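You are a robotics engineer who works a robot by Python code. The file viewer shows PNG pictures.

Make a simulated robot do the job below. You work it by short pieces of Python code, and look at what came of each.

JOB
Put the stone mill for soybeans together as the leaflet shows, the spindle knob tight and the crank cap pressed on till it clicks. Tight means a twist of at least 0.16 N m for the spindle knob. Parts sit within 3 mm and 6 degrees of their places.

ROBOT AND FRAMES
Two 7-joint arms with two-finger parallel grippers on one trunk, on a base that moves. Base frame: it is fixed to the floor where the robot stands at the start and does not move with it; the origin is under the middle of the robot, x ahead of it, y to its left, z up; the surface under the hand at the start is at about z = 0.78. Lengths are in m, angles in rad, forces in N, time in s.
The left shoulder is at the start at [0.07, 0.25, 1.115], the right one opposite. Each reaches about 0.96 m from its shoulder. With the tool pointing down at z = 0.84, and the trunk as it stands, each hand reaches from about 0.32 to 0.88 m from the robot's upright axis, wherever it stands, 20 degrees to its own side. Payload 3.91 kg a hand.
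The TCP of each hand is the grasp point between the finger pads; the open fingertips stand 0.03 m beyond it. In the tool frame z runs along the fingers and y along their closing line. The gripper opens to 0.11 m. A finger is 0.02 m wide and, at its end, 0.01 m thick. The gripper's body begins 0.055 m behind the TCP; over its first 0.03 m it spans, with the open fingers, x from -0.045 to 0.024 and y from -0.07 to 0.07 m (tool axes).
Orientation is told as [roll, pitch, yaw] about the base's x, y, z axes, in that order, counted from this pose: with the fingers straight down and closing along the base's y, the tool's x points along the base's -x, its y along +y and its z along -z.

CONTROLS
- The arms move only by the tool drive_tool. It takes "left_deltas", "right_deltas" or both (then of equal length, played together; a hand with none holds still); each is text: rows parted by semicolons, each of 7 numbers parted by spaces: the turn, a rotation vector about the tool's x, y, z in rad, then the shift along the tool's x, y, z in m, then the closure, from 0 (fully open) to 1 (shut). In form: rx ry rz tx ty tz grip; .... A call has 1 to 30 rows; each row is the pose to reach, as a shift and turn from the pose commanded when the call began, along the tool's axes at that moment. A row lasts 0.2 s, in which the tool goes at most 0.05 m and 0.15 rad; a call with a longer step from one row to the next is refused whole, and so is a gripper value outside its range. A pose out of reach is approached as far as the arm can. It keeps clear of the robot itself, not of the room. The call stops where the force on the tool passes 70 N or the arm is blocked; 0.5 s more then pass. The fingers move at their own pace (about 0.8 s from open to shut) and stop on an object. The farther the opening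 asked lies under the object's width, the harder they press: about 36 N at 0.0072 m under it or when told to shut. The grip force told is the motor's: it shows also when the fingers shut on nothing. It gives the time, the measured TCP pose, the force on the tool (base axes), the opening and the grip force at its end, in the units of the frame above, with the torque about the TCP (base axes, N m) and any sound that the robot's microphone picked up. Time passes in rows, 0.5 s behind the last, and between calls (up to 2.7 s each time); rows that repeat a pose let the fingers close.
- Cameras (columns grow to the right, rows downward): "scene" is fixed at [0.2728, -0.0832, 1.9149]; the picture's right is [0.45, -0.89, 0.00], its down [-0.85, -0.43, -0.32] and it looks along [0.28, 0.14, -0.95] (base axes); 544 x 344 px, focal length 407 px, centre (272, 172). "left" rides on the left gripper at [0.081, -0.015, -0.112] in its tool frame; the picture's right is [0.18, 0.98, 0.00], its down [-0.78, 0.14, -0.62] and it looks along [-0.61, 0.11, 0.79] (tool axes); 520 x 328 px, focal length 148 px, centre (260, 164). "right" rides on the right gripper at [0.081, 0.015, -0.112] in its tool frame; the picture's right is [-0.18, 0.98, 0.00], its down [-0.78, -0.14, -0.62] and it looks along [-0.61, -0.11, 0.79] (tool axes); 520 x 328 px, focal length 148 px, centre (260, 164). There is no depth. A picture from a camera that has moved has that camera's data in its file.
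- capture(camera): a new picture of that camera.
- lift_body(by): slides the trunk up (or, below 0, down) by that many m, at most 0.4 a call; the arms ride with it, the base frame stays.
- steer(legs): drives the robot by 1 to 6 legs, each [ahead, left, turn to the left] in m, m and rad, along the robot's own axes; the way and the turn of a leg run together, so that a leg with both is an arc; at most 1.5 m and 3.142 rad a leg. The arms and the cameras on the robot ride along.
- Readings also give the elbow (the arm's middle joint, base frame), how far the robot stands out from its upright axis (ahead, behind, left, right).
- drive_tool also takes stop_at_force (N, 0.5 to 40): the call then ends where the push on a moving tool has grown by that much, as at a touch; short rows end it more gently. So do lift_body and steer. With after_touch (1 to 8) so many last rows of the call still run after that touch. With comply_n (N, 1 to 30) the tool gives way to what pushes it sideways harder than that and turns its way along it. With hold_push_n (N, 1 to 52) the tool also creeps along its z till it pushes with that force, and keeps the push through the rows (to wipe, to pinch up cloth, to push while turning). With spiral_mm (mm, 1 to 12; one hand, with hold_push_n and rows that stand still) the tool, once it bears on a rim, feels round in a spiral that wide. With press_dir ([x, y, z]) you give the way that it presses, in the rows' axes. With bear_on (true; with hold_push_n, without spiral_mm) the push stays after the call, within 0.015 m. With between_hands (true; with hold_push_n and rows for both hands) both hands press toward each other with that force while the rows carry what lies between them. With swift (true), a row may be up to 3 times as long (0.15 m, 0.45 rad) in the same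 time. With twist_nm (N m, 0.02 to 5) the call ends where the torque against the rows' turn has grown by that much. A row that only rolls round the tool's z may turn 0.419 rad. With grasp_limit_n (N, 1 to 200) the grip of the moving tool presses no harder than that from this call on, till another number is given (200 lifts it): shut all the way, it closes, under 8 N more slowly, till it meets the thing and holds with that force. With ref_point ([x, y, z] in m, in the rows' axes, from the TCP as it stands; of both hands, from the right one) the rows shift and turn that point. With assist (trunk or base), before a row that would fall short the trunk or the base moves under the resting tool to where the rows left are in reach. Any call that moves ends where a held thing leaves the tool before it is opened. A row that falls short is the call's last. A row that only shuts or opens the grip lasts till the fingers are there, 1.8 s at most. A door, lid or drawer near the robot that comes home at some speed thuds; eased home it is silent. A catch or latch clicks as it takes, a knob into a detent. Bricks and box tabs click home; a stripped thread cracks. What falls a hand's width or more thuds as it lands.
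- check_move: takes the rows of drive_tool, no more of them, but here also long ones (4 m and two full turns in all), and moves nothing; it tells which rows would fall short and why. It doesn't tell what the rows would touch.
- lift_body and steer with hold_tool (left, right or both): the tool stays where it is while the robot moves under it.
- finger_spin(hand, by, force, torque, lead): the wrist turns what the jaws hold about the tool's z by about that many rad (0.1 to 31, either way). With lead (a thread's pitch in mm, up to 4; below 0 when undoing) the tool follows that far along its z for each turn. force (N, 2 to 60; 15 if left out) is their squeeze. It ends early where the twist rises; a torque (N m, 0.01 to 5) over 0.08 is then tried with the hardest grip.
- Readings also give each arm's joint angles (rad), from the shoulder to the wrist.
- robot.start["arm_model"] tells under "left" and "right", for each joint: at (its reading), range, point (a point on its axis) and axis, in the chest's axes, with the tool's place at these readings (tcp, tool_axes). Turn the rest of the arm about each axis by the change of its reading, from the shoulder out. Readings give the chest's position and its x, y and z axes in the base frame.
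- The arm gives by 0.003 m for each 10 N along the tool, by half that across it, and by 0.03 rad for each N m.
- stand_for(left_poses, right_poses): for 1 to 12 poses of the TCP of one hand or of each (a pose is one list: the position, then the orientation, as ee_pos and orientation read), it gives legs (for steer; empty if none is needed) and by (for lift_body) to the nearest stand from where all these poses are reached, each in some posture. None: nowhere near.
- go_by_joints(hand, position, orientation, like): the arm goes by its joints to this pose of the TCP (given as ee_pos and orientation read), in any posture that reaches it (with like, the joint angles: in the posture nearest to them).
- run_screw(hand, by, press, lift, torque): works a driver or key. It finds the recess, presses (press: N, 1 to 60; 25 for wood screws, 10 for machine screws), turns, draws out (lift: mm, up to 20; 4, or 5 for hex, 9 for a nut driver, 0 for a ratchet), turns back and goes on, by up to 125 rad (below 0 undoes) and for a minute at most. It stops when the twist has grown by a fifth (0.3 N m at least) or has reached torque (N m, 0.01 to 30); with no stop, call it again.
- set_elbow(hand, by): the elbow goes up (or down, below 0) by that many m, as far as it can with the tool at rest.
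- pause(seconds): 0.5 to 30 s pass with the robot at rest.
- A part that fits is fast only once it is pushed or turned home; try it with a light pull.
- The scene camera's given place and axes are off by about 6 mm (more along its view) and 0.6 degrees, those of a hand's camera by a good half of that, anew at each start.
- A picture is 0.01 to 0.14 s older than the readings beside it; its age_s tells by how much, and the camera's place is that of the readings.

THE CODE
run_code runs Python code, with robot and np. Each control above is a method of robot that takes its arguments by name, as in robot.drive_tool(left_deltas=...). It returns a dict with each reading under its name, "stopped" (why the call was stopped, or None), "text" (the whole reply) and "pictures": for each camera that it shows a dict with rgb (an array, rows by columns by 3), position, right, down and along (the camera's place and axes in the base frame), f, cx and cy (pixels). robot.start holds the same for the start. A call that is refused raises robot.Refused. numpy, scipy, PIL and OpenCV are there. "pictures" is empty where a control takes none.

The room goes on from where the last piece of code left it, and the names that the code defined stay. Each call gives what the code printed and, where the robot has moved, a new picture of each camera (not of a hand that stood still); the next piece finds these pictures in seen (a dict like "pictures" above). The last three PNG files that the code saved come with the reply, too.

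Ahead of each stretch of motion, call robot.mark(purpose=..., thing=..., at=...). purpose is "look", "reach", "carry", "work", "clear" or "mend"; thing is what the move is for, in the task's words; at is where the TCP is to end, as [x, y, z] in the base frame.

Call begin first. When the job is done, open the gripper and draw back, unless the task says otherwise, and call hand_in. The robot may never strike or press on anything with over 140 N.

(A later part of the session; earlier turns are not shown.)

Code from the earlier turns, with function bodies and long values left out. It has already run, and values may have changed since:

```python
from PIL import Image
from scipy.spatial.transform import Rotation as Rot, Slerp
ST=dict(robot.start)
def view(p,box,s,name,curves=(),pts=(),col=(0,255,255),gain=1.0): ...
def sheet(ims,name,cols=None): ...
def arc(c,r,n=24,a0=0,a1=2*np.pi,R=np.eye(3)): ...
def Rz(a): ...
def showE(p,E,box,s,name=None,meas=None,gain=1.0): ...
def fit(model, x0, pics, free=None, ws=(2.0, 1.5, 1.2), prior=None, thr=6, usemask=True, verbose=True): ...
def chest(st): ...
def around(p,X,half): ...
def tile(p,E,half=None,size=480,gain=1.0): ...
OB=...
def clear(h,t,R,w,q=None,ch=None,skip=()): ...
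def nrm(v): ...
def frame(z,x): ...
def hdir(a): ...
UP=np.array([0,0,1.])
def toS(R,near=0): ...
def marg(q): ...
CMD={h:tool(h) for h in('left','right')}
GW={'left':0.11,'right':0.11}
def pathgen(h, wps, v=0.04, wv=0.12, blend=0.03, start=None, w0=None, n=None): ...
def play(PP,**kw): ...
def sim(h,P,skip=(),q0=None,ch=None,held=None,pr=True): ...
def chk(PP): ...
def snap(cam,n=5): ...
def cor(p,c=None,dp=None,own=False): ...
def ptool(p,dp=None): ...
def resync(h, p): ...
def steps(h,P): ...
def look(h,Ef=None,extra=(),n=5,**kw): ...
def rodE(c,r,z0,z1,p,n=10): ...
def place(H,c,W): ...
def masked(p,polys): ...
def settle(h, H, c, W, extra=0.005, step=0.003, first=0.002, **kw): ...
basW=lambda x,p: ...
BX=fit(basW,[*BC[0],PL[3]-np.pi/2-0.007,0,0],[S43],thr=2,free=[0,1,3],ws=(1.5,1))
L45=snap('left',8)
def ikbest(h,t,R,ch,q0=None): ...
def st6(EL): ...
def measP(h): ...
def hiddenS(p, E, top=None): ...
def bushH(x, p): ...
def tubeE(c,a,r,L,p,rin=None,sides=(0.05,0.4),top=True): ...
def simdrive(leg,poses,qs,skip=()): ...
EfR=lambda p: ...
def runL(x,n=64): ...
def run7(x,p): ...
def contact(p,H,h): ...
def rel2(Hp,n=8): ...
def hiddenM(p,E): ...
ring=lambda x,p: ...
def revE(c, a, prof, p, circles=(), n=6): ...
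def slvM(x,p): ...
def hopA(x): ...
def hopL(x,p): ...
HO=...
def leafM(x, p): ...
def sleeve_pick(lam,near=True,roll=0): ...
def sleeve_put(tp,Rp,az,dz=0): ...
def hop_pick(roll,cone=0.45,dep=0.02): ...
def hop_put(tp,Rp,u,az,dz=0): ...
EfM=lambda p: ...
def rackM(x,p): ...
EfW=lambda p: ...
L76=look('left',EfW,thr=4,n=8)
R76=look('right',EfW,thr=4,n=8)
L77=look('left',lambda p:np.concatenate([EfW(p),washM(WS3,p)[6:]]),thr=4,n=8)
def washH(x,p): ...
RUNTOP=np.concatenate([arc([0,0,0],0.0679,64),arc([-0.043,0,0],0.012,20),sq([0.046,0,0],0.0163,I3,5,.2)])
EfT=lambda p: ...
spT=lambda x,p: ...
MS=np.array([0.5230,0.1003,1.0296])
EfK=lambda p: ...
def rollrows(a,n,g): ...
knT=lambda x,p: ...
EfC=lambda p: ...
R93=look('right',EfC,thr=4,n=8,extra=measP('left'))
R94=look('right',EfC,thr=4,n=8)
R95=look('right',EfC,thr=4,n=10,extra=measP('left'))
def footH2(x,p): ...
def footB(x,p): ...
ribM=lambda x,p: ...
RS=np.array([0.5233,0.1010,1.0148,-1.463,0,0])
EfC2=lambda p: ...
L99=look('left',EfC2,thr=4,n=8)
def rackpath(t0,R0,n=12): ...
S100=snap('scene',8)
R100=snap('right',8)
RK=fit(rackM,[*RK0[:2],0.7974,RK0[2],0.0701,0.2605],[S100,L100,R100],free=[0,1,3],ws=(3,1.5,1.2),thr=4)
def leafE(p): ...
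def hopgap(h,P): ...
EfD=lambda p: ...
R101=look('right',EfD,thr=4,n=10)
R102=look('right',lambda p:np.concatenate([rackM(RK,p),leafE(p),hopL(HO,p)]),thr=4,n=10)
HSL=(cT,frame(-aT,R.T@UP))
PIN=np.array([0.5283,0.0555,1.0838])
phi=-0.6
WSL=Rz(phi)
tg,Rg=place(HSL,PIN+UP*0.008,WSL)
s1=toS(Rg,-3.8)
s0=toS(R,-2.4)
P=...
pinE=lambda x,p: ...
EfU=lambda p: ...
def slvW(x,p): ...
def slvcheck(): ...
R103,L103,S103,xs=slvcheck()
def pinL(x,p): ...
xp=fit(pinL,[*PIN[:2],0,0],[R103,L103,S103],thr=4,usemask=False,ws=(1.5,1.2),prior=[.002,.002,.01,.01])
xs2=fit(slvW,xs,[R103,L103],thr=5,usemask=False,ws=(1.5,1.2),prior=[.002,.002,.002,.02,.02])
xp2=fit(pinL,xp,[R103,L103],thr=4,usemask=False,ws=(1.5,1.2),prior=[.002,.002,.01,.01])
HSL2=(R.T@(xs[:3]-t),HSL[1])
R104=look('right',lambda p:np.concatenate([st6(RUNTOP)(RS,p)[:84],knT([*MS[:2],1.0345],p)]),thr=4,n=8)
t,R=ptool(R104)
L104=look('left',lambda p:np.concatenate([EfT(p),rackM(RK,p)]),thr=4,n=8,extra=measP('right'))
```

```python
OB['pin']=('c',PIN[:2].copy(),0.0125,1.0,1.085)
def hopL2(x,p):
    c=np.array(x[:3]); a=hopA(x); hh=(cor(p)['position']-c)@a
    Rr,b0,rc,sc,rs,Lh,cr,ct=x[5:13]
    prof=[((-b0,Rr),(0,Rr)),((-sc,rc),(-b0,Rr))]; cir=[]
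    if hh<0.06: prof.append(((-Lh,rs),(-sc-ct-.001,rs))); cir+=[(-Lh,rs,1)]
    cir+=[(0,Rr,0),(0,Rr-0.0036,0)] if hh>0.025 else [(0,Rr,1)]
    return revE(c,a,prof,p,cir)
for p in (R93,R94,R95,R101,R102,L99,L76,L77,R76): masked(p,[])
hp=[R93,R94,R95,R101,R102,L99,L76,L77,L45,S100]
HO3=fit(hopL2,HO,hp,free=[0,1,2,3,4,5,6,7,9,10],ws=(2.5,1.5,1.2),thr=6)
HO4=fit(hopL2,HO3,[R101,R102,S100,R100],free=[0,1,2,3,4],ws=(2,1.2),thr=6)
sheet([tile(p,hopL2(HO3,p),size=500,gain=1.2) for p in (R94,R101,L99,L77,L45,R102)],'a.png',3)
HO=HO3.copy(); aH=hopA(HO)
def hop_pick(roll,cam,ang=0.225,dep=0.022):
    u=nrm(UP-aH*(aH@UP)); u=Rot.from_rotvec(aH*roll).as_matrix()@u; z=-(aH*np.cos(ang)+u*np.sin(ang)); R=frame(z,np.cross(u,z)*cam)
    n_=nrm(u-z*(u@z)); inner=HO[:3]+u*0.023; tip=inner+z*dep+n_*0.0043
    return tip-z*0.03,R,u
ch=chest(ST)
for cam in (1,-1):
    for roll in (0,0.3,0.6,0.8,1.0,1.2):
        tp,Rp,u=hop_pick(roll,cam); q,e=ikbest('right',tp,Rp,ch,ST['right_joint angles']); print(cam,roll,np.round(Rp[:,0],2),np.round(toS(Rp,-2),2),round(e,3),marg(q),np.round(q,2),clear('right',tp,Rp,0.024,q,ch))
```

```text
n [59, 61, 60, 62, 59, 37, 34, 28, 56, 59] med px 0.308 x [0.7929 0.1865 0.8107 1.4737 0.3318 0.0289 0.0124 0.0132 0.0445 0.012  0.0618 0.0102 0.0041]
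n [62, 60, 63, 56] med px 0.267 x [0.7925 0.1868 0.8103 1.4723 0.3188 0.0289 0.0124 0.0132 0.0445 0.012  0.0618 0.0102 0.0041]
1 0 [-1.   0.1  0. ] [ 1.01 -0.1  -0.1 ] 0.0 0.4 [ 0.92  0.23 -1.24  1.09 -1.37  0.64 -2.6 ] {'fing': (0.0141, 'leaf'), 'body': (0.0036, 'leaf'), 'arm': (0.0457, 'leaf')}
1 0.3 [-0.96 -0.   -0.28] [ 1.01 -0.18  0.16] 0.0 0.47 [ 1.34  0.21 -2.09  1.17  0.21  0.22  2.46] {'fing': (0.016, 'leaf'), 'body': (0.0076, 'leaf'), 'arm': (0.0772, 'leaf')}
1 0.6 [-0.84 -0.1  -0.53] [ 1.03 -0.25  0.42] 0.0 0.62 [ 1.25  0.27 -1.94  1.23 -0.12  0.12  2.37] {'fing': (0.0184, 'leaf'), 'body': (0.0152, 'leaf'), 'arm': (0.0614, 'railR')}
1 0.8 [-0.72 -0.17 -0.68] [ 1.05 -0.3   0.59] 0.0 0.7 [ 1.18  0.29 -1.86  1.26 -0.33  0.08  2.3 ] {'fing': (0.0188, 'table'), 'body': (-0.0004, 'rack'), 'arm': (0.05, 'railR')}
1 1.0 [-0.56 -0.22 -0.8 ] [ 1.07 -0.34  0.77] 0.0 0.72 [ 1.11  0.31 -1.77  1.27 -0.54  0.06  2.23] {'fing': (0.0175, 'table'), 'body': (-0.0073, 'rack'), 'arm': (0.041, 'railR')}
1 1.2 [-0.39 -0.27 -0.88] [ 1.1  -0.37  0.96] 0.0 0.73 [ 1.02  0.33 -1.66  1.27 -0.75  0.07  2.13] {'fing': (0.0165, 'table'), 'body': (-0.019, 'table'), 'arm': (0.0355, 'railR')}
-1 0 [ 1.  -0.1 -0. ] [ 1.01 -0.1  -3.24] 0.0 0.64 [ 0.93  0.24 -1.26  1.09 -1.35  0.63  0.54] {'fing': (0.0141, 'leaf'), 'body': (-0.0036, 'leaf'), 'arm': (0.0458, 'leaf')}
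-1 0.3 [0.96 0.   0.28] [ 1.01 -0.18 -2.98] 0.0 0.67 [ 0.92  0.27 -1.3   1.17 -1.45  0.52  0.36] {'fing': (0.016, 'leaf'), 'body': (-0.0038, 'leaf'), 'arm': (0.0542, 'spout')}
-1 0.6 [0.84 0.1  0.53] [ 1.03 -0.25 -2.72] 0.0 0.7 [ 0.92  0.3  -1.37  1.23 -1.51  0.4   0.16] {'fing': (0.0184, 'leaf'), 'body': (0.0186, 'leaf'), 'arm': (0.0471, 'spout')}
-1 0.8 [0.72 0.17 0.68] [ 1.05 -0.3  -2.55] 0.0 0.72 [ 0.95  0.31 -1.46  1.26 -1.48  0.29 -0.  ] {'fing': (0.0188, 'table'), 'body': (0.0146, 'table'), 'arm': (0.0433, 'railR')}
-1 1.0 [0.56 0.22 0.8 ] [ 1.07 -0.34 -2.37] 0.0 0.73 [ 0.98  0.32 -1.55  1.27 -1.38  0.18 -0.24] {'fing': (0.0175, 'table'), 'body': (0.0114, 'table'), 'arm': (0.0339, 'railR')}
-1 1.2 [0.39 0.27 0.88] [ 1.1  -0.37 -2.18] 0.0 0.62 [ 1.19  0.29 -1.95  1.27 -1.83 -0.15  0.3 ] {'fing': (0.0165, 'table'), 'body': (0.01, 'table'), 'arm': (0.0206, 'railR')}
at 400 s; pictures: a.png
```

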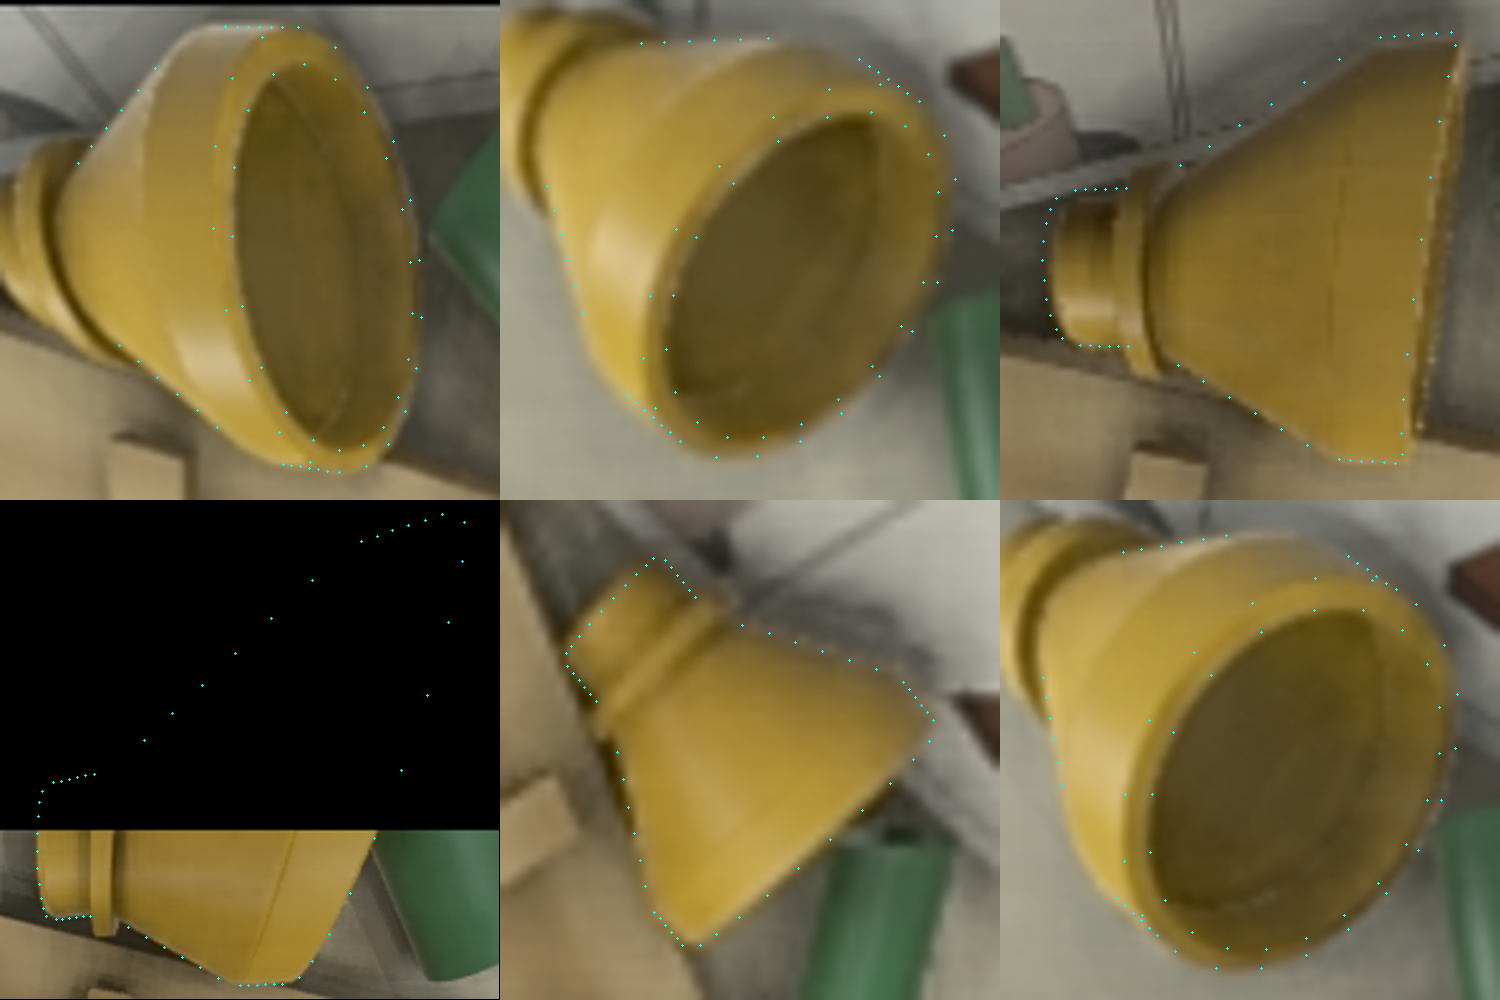

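```python
HO[:5]=(HO3[:5]+HO4[:5])/2; aH=hopA(HO); ROLL=0.62
resync('right',R104); t,R=CMD['right']; tp,Rp,uH=hop_pick(ROLL,-1); pre=tp-Rp[:,2]*0.036
P0=[(t+UP*0.0005,R,0.036),(t-R[:,2]*0.008,R,0.044)]
s0=toS(R,-3.7); s1=toS(Rp,-2.7)
P=P0+pathgen('right',[(t-R[:,2]*0.055,s0,0.044),(np.array([0.70,0.02,1.05]),s0*0.55+s1*0.45,0.035),(pre-Rp[:,2]*0.035+UP*0.03,s1,0.025),(pre,s1,0.025)],start=P0[-1][:2],w0=0.044,n=17,blend=0.03)
qs=sim('right',P[2:]); print(steps('right',P),np.round(qs[-1],2),hopgap('right',P)); chk({'right':P+[(tp,Rp,0.025)]})
robot.mark(purpose='reach',thing='hopper',at=[float(v) for v in tp])
if steps('right',P)[0]<0.05 and steps('right',P)[1]<0.15:
    r=play({'right':P})
    EfH=lambda p:np.concatenate([rackM(RK,p),leafE(p),hopL2(HO,p)])
    R105=look('right',EfH,thr=4,n=10); L105=look('left',lambda p:np.concatenate([EfT(p),rackM(RK,p)]),thr=4,n=8,extra=measP('right')); S105=snap('scene',8)
    HO5=fit(hopL2,HO,[R105],free=[0,1,3],thr=5)
    showE(R105,EfH(R105),(170,40,370,200),6,'a.png',gain=1.2)
```

```text
resync [ 2.2 -0.6 -0.8] [ 0.9 -0.3 -0.4]
right rows 17 ikerr 0.000 margin 0.61 {'fing': (0.0118, 'pin', 0), 'body': (0.0355, 'table', 16), 'arm': (0.0532, 'railR', 16)}
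(np.float64(0.0371), np.float64(0.137)) [ 0.89  0.38 -1.31  1.35 -1.59  0.43  0.22] 0.0169
check: every row is in reach
t 404.0 stopped: None
  right [0.7633 0.1582 0.8524] [-0.956  0.574 -3.014] dev mm [-5.1 -0.6 -0.1] mrad [1. 9. 3.] F [-0.1, 0.3, 0.2] T [-0.03, -0.02, -0.02] w 0.0248 0.0 q [0.871, 0.393, -1.293, 1.384, -1.632, 0.445, 0.248]
  | right joints allow a turn about the tool's z of: [2.793, -3.142]
dp [ 1.8 -2.2  1.6 -0.6 -1.  -2.1] n 71 med 0.19
right vis-cmd [-2.7 -1.9  0.9] [0.8 7.4 0.6]
dp [ 1.   0.8 -0.9 -3.3  0.3 -1.7] n 113 med 0.13
left vis-cmd [-0.2  3.5 -1.6] [-5.1 -2.5 -1.9]
n [46] med px 0.196 x [0.7927 0.1867 0.8105 1.4782 0.3253 0.0289 0.0124 0.0132 0.0445 0.012  0.0618 0.0102 0.0041]
at 404 s; pictures: scene, right, a.png
```

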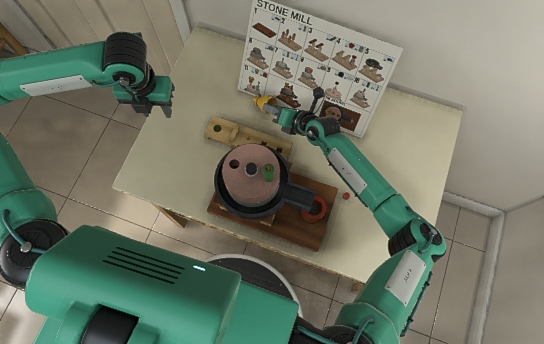

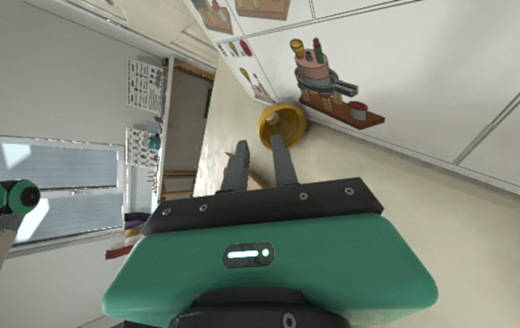

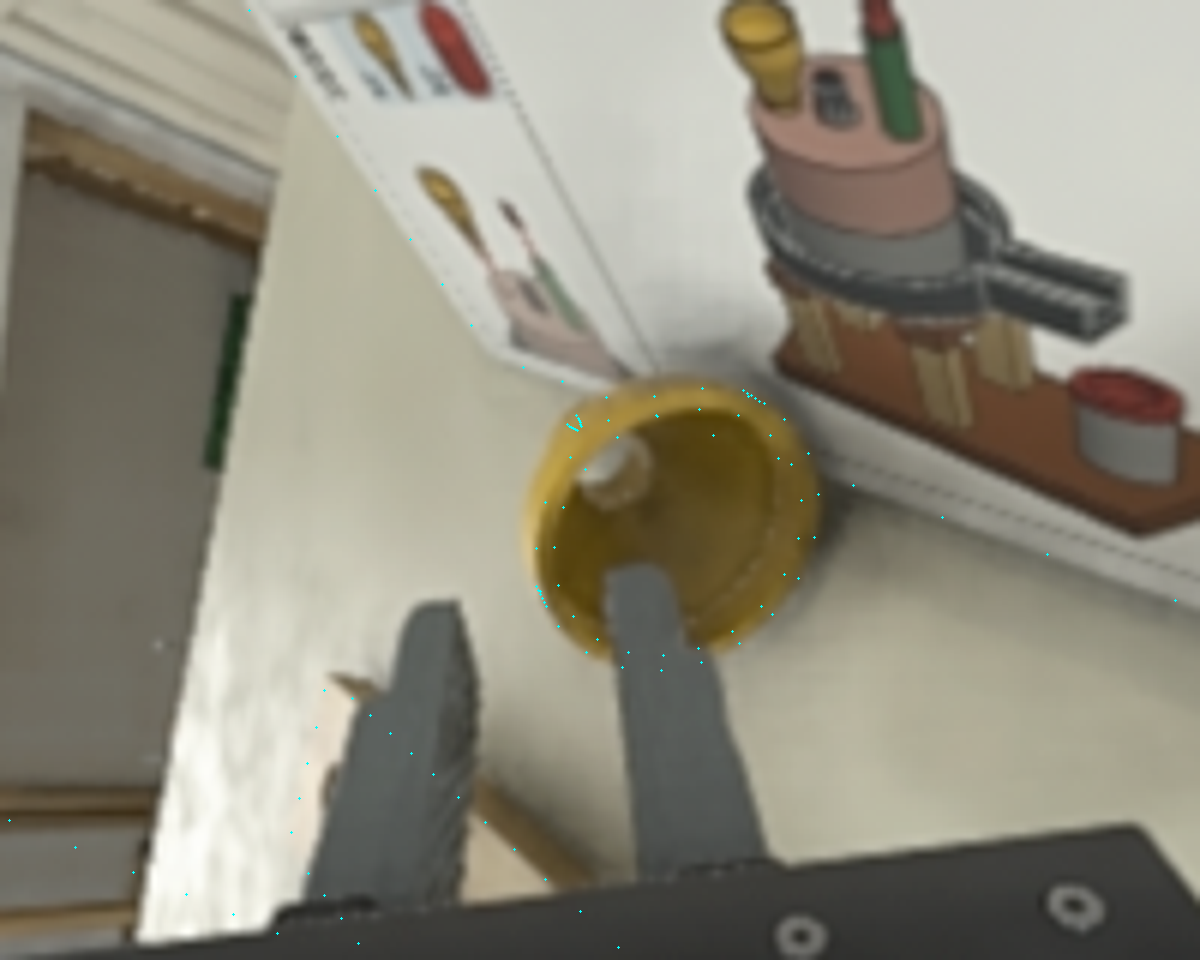

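```python
resync('right',R105); tp,Rp,uH=hop_pick(ROLL,-1); tp=tp+uH*0.0005
P=pathgen('right',[(tp-Rp[:,2]*0.022,Rp,0.025),(tp,Rp,0.024)],n=5,blend=0.004)+[(tp,Rp,0.0),(tp,Rp,0.0)]
r=play({'right':P},grasp_limit_n=20)
R106=look('right',lambda p:np.concatenate([rackM(RK,p),leafE(p)]),thr=4,n=10)
masked(R106,[]); HO6=fit(hopL2,HO,[R106],free=[0,1,2,3,4],thr=5,ws=(3,2,1.2),prior=[.004]*3+[.1]*10)
showE(R106,hopL2(HO6,R106),(225,95,335,200),9,'a.png',gain=1.3)
```

```text
resync [-2.7 -1.9  0.9] [0.8 7.4 0.6]
t 406.6 stopped: None
  right [0.7735 0.1918 0.833 ] [-0.945  0.59  -3.007] dev mm [-2.3  2.3 -2.4] mrad [-6. -8.  4.] F [1.0, -1.0, 3.2] T [0.01, -0.15, -0.03] w 0.0074 29.0 q [0.867, 0.293, -1.29, 1.255, -1.609, 0.431, 0.169]
  | right joints allow a turn about the tool's z of: [2.793, -3.142]
dp [ 1.5 -1.4  1.5  0.   0.4 -1.6] n 22 med 0.14
right vis-cmd [ 0.2  0.5 -0.7] [-4.6 -8.2  1.6]
Traceback (most recent call last):
  File "code198", line 6, in <module>
    masked(R106,[]); HO6=fit(hopL2,HO,[R106],free=[0,1,2,3,4],thr=5,ws=(3,2,1.2),prior=[.004]*3+[.1]*10)
                         ~~~^^^^^^^^^^^^^^^^^^^^^^^^^^^^^^^^^^^^^^^^^^^^^^^^^^^^^^^^^^^^^^^^^^^^^^^^^^^^
  File "code8", line 18, in fit
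    s=least_squares(r,x[free],loss='cauchy',f_scale=1.2,x_scale=1e-3); x[free]=s.x
  File "code8", line 14, in r
    E=model(y,p); out.append((((proj(q,E[:,0])-m)*n).sum(1))[ok]/0.25)
                                ~~~~~~~~~~~~~~^~
ValueError: operands could not be broadcast together with shapes (56,2) (64,2)
at 407 s; pictures: scene, right
```

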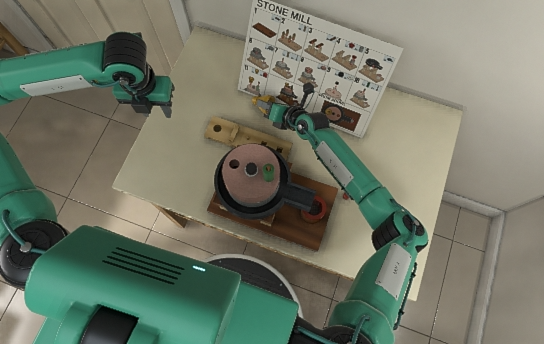

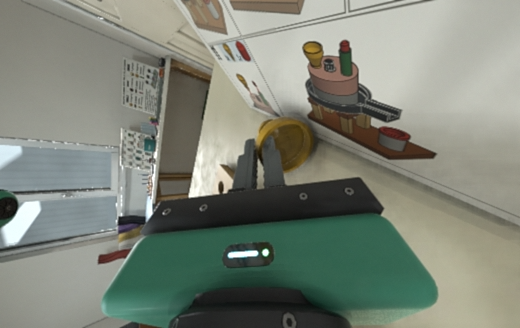

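```python
import inspect
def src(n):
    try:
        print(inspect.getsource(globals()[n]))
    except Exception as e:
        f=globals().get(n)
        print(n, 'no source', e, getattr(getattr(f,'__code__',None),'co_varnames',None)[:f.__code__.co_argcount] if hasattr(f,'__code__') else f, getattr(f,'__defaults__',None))
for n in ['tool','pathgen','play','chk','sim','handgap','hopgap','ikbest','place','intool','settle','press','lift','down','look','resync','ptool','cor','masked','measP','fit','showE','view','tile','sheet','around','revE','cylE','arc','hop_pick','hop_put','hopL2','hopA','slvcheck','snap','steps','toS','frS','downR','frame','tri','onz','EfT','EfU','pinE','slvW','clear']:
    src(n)
print(HO, RS, PIN)
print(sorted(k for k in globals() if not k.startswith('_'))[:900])
```

```text
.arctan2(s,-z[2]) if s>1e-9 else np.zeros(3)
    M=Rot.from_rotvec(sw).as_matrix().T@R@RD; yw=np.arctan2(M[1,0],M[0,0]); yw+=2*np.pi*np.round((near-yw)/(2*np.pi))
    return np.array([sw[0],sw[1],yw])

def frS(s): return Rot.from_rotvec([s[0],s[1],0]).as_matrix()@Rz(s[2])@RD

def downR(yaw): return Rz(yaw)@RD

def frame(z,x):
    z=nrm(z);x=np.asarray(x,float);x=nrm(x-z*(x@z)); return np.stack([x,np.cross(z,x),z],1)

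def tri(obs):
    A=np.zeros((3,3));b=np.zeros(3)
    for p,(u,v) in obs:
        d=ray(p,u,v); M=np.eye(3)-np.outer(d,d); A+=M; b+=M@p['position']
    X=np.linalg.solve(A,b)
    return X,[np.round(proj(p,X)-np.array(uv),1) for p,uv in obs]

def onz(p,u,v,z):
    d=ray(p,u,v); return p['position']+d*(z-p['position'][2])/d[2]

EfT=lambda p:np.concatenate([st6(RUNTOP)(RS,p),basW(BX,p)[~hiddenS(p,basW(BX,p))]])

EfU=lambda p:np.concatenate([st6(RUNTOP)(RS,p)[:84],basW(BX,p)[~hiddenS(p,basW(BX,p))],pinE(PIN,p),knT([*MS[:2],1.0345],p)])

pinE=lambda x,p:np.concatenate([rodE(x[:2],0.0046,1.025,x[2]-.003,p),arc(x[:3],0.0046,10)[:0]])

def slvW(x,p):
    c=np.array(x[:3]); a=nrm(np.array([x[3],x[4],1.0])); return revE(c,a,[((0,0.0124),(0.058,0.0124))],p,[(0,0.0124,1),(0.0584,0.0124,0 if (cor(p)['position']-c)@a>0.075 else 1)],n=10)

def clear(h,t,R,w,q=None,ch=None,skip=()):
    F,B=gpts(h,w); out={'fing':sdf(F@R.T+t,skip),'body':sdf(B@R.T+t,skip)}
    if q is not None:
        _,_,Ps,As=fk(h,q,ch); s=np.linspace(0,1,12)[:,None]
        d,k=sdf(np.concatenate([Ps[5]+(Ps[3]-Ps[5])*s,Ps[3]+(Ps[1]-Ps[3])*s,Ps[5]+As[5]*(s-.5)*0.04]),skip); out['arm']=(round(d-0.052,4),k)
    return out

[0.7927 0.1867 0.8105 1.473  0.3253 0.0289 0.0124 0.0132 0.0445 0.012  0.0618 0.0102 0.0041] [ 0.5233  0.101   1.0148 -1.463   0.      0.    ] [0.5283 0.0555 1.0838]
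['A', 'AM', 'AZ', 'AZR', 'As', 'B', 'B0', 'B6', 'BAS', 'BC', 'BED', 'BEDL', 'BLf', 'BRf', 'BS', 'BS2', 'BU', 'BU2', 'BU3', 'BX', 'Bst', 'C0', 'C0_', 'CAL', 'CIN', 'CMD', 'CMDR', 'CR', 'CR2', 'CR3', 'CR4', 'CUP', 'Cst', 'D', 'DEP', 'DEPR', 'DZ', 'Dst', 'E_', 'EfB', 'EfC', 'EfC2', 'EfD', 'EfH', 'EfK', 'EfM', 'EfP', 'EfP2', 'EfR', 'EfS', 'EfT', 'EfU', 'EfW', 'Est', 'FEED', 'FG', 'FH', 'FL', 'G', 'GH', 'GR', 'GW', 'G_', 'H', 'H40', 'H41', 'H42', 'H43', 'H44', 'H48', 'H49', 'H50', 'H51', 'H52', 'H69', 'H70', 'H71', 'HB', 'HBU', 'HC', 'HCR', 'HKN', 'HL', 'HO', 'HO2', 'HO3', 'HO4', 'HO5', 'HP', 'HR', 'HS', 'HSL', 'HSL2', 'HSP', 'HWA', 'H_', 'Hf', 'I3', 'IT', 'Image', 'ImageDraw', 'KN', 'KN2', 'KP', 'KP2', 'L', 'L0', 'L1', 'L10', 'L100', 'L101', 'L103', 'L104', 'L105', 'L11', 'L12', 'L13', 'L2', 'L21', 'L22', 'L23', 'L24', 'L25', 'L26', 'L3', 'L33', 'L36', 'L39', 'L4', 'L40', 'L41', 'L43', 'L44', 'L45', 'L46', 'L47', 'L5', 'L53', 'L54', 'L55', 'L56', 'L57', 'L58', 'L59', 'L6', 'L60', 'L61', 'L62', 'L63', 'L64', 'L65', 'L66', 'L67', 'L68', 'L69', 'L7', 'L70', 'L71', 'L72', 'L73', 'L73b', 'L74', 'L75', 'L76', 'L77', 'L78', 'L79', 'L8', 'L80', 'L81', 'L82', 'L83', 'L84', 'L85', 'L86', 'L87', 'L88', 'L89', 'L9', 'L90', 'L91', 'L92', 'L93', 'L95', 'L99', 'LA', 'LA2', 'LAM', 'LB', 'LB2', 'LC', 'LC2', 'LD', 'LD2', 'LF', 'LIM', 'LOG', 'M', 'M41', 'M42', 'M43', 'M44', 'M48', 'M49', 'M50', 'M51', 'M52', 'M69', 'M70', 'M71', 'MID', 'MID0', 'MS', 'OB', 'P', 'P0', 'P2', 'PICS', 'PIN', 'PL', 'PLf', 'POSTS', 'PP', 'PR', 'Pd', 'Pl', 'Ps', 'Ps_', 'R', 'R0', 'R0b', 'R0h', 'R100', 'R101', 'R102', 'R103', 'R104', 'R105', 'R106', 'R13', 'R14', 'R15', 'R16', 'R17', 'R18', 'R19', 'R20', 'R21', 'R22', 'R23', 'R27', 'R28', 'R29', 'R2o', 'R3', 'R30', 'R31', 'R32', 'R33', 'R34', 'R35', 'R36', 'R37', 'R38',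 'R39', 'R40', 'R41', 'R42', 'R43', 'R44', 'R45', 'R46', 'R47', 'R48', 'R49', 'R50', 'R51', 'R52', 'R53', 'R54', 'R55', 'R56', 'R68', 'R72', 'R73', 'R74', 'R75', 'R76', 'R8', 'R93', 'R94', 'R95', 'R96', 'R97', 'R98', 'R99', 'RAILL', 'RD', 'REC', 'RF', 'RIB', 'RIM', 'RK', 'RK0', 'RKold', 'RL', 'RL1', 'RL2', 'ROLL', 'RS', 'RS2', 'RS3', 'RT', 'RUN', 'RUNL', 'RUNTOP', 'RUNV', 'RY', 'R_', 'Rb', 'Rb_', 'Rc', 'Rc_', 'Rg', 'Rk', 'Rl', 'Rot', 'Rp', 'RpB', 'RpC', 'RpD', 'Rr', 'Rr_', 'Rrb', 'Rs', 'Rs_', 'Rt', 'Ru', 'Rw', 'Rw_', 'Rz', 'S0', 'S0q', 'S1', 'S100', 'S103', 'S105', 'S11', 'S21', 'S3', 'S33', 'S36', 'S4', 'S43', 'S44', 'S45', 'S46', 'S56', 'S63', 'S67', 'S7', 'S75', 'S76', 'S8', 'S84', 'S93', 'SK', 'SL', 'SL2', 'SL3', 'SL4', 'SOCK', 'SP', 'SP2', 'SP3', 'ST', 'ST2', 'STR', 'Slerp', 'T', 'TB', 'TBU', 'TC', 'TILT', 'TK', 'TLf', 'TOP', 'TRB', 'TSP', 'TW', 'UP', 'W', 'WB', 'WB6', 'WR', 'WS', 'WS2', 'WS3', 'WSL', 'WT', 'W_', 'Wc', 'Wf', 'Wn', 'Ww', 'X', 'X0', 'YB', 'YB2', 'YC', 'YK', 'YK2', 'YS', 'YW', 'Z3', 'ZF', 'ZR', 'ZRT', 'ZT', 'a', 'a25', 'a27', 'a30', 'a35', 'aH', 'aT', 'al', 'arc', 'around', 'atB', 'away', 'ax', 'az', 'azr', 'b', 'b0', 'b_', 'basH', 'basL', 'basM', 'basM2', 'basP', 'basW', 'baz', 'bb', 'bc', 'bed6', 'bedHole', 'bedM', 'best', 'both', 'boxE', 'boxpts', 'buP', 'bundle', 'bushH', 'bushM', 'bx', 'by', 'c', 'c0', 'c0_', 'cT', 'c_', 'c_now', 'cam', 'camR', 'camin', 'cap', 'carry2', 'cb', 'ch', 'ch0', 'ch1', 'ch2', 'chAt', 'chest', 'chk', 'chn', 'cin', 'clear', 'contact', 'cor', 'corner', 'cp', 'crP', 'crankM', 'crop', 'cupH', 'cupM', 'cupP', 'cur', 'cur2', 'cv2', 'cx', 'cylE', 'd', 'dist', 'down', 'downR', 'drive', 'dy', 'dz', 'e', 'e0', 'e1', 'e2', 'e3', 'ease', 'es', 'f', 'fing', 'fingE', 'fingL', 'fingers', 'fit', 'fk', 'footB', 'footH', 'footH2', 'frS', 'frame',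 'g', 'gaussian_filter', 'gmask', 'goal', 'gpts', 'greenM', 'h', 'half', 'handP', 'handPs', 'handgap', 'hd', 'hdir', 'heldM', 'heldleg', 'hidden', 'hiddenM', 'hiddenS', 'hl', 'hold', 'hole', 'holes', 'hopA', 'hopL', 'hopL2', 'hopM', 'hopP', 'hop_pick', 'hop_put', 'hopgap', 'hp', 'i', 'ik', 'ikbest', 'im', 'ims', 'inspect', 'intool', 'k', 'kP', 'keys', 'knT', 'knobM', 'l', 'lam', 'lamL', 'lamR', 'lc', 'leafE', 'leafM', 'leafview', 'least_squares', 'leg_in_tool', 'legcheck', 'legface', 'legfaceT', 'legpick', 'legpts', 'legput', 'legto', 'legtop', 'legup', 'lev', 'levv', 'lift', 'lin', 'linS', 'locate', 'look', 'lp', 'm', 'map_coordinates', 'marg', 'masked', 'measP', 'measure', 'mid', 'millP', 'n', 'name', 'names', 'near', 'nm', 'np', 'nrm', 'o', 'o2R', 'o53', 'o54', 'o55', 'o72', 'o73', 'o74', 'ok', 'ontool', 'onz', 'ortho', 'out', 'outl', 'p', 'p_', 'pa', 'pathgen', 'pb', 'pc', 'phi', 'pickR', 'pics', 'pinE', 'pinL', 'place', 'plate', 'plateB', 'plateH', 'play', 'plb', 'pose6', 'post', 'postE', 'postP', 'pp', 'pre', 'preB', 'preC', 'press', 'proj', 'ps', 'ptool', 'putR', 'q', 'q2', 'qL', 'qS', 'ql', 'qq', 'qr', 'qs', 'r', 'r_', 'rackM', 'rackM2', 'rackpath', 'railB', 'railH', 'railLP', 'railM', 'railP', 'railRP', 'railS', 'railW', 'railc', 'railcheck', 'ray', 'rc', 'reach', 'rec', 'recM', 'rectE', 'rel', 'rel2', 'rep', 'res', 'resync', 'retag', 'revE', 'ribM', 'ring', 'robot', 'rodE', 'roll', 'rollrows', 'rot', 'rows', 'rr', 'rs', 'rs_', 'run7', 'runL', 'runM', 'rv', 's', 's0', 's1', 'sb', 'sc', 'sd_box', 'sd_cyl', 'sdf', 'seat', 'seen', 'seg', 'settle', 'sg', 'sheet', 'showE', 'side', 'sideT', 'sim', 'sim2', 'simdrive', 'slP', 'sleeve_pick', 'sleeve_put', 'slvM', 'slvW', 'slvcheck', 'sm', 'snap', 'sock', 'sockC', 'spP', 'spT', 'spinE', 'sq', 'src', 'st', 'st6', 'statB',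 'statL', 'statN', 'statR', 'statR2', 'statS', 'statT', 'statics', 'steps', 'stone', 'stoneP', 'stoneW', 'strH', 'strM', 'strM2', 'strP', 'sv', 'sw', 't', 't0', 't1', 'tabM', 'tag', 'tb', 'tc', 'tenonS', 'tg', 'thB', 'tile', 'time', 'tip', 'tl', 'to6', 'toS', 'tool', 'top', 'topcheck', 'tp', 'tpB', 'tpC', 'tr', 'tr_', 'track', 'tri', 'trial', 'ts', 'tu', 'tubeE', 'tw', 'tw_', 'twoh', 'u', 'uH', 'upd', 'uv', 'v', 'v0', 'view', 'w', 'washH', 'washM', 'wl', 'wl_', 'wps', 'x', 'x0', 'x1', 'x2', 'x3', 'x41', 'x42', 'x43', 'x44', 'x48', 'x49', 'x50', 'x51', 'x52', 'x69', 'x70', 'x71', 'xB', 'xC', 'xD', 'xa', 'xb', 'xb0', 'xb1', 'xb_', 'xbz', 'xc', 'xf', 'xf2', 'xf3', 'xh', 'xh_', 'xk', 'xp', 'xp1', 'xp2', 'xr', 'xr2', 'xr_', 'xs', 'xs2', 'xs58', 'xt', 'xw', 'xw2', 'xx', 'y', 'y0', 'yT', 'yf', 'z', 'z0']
at 407 s; pictures: none, as the robot has not moved
```

```python
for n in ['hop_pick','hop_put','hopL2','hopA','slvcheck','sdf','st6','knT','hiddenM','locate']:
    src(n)
print(list(OB))
Image.fromarray(R106['rgb']).resize((1560,984),Image.BICUBIC).save('a.png')
S107=snap('scene',5); view(cor(S107),(120,20,440,240),4,'b.png')
```

```text
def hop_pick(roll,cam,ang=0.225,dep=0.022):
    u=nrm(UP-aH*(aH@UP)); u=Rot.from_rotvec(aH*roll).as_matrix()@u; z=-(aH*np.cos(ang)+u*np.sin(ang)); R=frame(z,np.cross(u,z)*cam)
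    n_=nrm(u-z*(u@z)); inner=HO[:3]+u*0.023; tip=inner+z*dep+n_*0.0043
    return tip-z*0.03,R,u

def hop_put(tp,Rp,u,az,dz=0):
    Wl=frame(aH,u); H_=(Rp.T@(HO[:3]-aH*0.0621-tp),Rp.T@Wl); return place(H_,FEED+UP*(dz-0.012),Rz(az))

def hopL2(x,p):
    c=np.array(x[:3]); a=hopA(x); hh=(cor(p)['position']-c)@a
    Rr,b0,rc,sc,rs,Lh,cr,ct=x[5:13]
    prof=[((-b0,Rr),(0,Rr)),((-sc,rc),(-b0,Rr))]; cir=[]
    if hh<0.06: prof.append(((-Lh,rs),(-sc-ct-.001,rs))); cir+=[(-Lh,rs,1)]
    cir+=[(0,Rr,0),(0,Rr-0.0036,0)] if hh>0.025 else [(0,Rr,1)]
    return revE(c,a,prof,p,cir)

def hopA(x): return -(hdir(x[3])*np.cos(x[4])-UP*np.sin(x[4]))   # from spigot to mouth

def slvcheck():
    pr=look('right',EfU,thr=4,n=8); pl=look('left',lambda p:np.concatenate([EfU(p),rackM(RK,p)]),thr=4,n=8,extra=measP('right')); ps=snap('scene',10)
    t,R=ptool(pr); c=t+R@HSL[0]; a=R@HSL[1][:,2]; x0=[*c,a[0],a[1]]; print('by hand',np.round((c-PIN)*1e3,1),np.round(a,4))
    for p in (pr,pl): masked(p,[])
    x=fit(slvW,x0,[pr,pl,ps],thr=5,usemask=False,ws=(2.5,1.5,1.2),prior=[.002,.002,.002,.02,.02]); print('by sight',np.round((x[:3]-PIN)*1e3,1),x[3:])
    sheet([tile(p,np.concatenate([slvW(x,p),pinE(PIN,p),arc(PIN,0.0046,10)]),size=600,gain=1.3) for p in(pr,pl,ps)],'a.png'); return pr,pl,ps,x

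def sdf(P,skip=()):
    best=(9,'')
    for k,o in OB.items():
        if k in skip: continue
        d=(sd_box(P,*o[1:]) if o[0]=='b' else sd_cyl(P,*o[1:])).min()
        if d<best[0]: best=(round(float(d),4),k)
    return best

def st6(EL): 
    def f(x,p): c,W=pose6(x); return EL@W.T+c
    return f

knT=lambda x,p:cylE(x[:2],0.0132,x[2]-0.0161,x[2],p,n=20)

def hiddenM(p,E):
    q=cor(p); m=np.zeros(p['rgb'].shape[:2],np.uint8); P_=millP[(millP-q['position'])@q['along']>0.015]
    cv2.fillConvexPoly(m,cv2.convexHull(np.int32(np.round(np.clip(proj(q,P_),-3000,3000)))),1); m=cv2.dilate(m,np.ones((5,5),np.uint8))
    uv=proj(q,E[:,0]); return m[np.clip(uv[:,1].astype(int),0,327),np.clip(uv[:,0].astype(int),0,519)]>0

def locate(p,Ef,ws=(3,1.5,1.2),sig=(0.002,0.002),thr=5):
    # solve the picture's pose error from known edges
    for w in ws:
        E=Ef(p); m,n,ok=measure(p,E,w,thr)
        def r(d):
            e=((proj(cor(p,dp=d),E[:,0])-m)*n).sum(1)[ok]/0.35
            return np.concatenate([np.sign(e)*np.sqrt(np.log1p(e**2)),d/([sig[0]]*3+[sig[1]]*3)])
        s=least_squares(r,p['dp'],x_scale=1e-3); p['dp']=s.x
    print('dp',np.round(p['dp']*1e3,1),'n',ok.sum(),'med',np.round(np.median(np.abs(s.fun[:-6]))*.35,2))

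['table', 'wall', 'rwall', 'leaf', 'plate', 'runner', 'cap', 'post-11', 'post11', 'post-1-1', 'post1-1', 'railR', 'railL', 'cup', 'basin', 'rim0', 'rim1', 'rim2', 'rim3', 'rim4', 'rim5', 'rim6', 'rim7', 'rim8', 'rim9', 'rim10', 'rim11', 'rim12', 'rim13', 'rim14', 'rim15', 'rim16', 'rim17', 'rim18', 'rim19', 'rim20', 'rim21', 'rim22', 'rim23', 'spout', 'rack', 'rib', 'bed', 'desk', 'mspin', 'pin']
at 407 s; pictures: a.png, b.png
```

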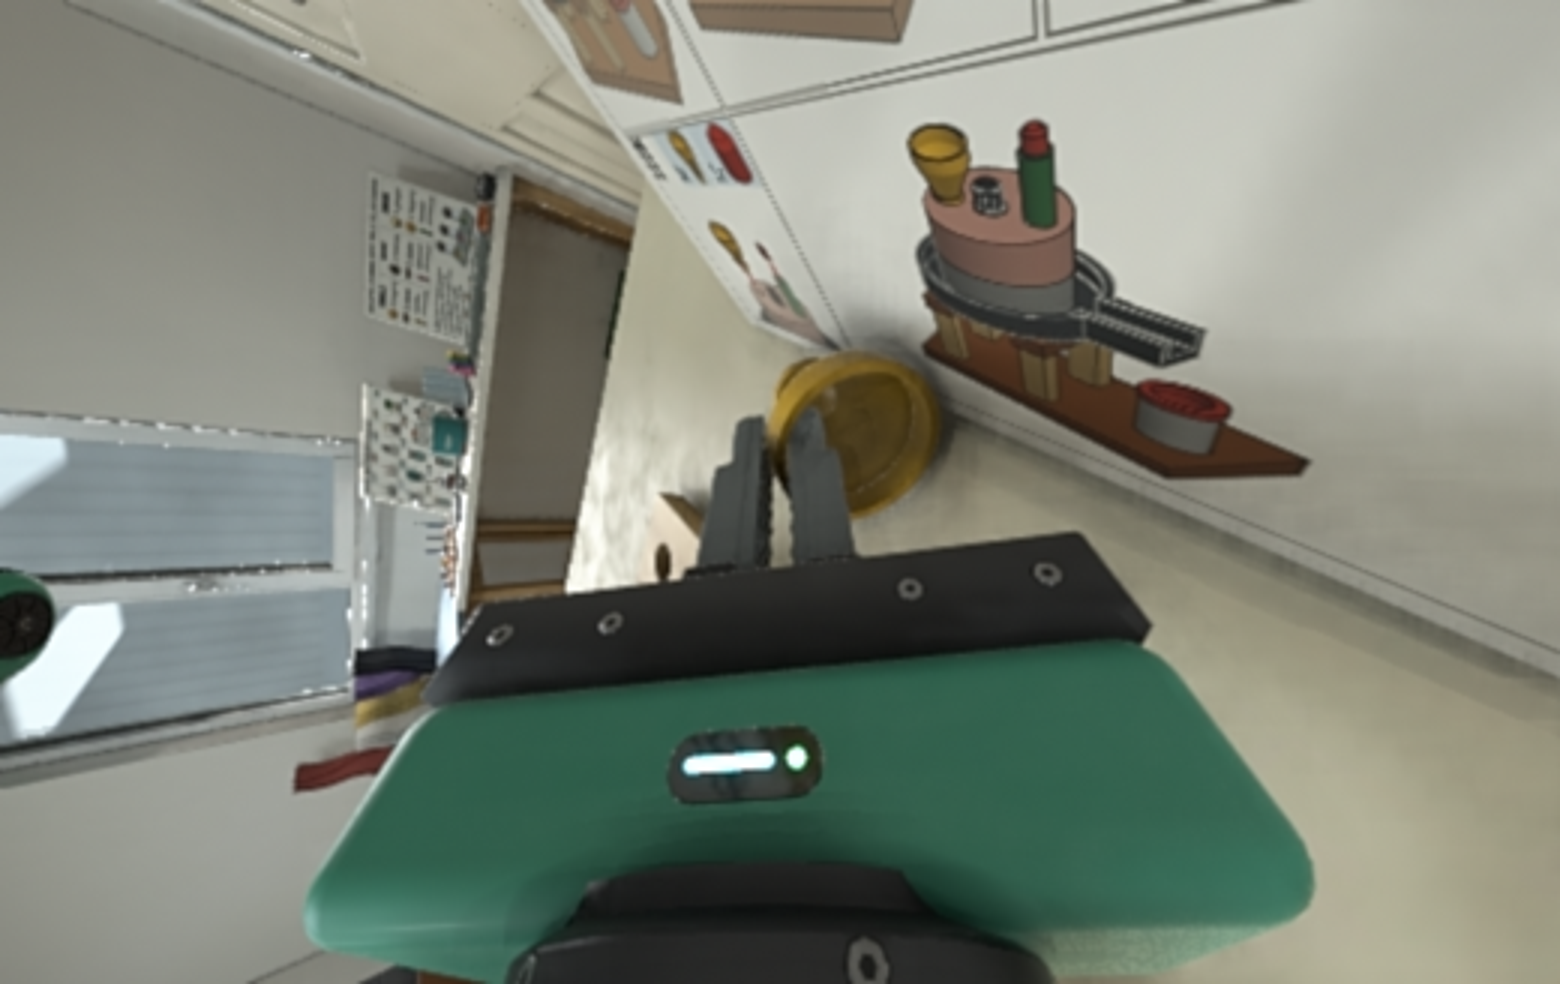

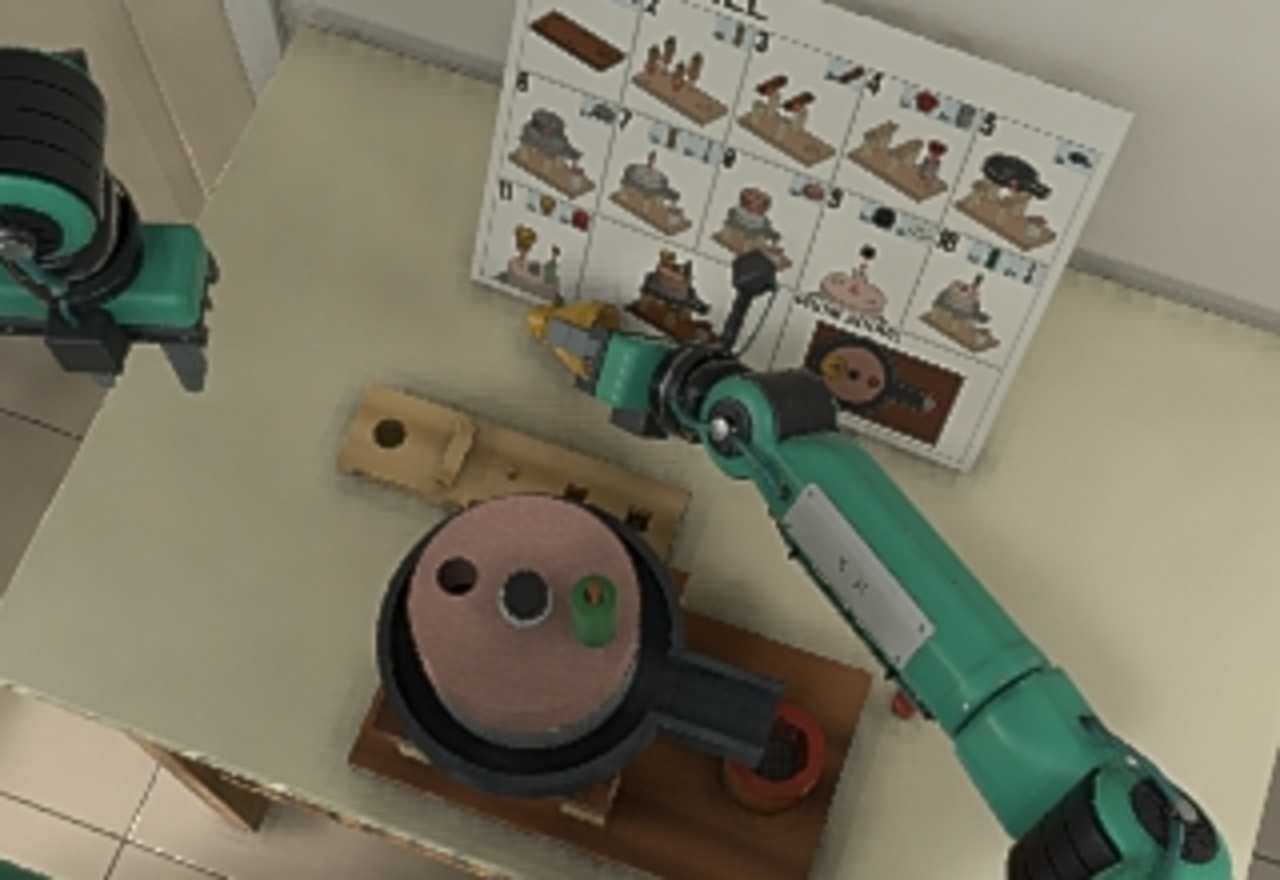

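```python
FEED=RS[:3]-0.043*hdir(RS[3]); print(FEED)
e1H=nrm(np.cross(UP,aH)); e2H=np.cross(aH,e1H)
def axH(x): return nrm(aH+x[3]*e1H+x[4]*e2H)
Rr,b0,rc,sc,rs,Lh,cr,ct=HO[5:13]
def hopF(x,p):
    c=np.array(x[:3]); a=axH(x)
    if p['cam']=='right':
        return revE(c,a,[],p,[(0,Rr,0),(0,Rr,0),(0,Rr-0.0036,0)]) if False else np.concatenate([arc(c,Rr,40,R=frame(a,e1H)),arc(c,Rr-0.0036,40,R=frame(a,e1H))])
    return revE(c,a,[((-b0,Rr),(0,Rr)),((-sc,rc),(-b0,Rr)),((-Lh,rs),(-sc-ct-.001,rs))],p,[(-Lh,rs,1),(0,Rr,1)])
x0=[*HO[:3],0,0]
L107=snap('left',6)
ims=[tile(p,hopF(x0,p),half=h_,size=640,gain=1.4) for p,h_ in((R106,45),(S107,24))]
ims.append(view(cor(R106),around(R106,HO[:3],45),640/90,None,gain=1.5))
sheet(ims,'a.png')
print(ST['right_grip_width'],GW, R106['dp'])
```

```text
[0.5187 0.1438 1.0148]
0.0074 {'left': np.float64(0.04), 'right': 0.0} [ 0.0015 -0.0014  0.0015  0.      0.0004 -0.0016]
at 407 s; pictures: a.png
```

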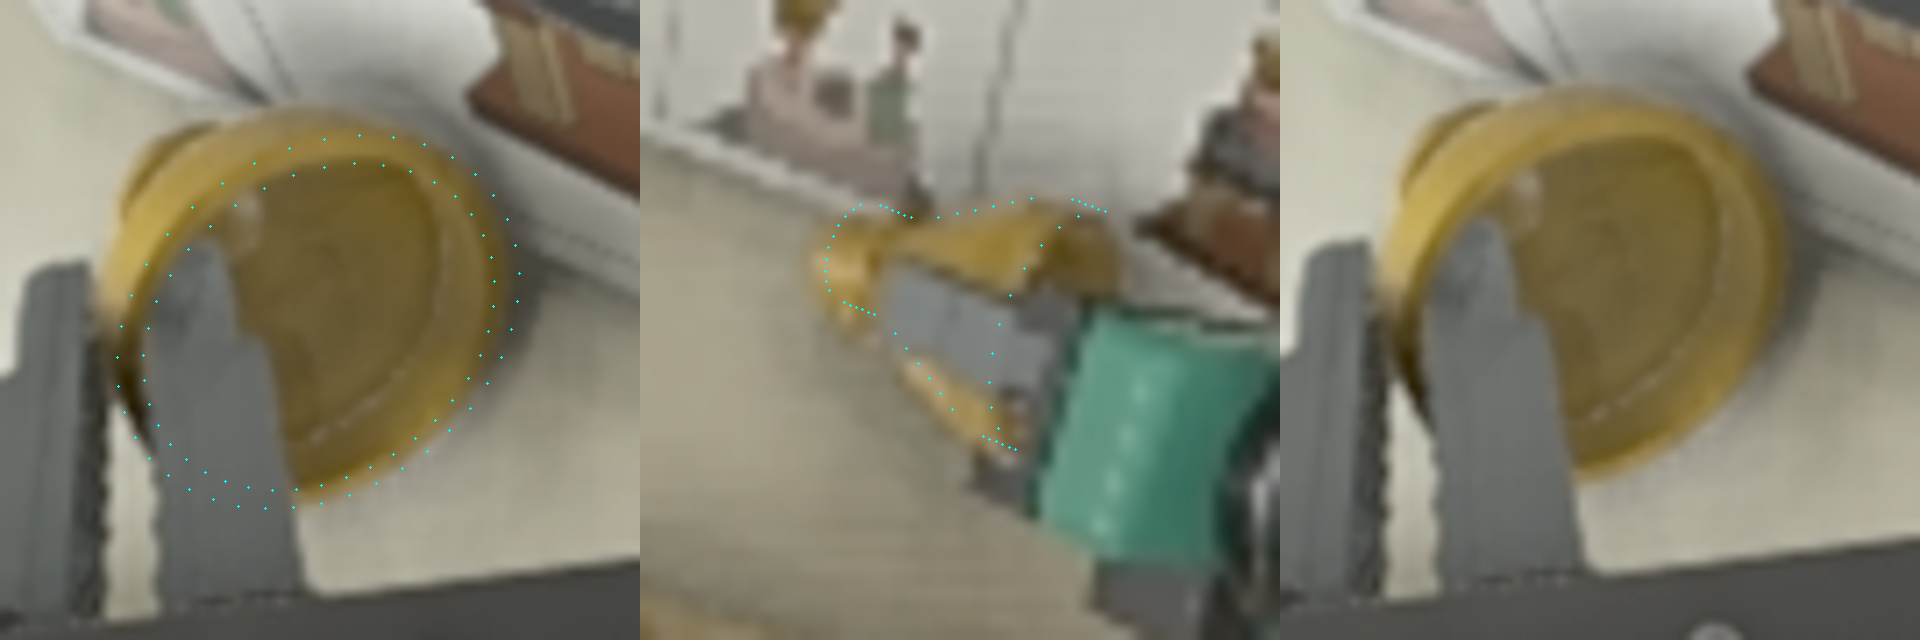

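```python
def hopF(x,p):
    c=np.array(x[:3]); a=axH(x)
    if p['cam']=='right':
        eye=cor(p)['position']; d=eye-c; u=nrm(d-a*(d@a)); F=np.stack([u,np.cross(a,u),a],1)
        return np.concatenate([arc(c,Rr,16,np.pi-1.3,np.pi+1.3,F),arc(c-a*b0,Rr,12,-1.0,1.0,F),arc(c,Rr-0.0036,14,-1.2,1.2,F),arc(c-a*(sc+0.004),0.0155,6,-.4,.4,F)])
    return revE(c,a,[((-sc,rc),(-b0,Rr)),((-Lh,rs),(-sc-ct-.001,rs))],p,[(-Lh,rs,1)])
masked(R106,[]); masked(S107,measP('right'))
xh=fit(hopF,[*(HO[:3]-aH*0.002),0,0],[R106,S107],ws=(3,2,1.2),thr=4,prior=[.003,.003,.003,.1,.1])
ims=[tile(p,hopF(xh,p),half=h_,size=640,gain=1.4) for p,h_ in((R106,45),(S107,24))]
sheet(ims,'a.png')
t,R=ptool(R106); print('mouth in tool',R.T@(xh[:3]-t),'axis in tool',R.T@axH(xh),'planned',Rp.T@(HO[:3]-tp),Rp.T@aH, (xh[:3]-axH(xh)*Lh))
```

```text
n [28, 34] med px 0.146 x [0.7922 0.1895 0.8088 0.0301 0.0338]
mouth in tool [-0.0012  0.0262  0.0157] axis in tool [ 0.043   0.2172 -0.9752] planned [-0.      0.0272  0.0132] [ 0.      0.2231 -0.9748] [0.796  0.2473 0.7871]
at 407 s; pictures: a.png
```

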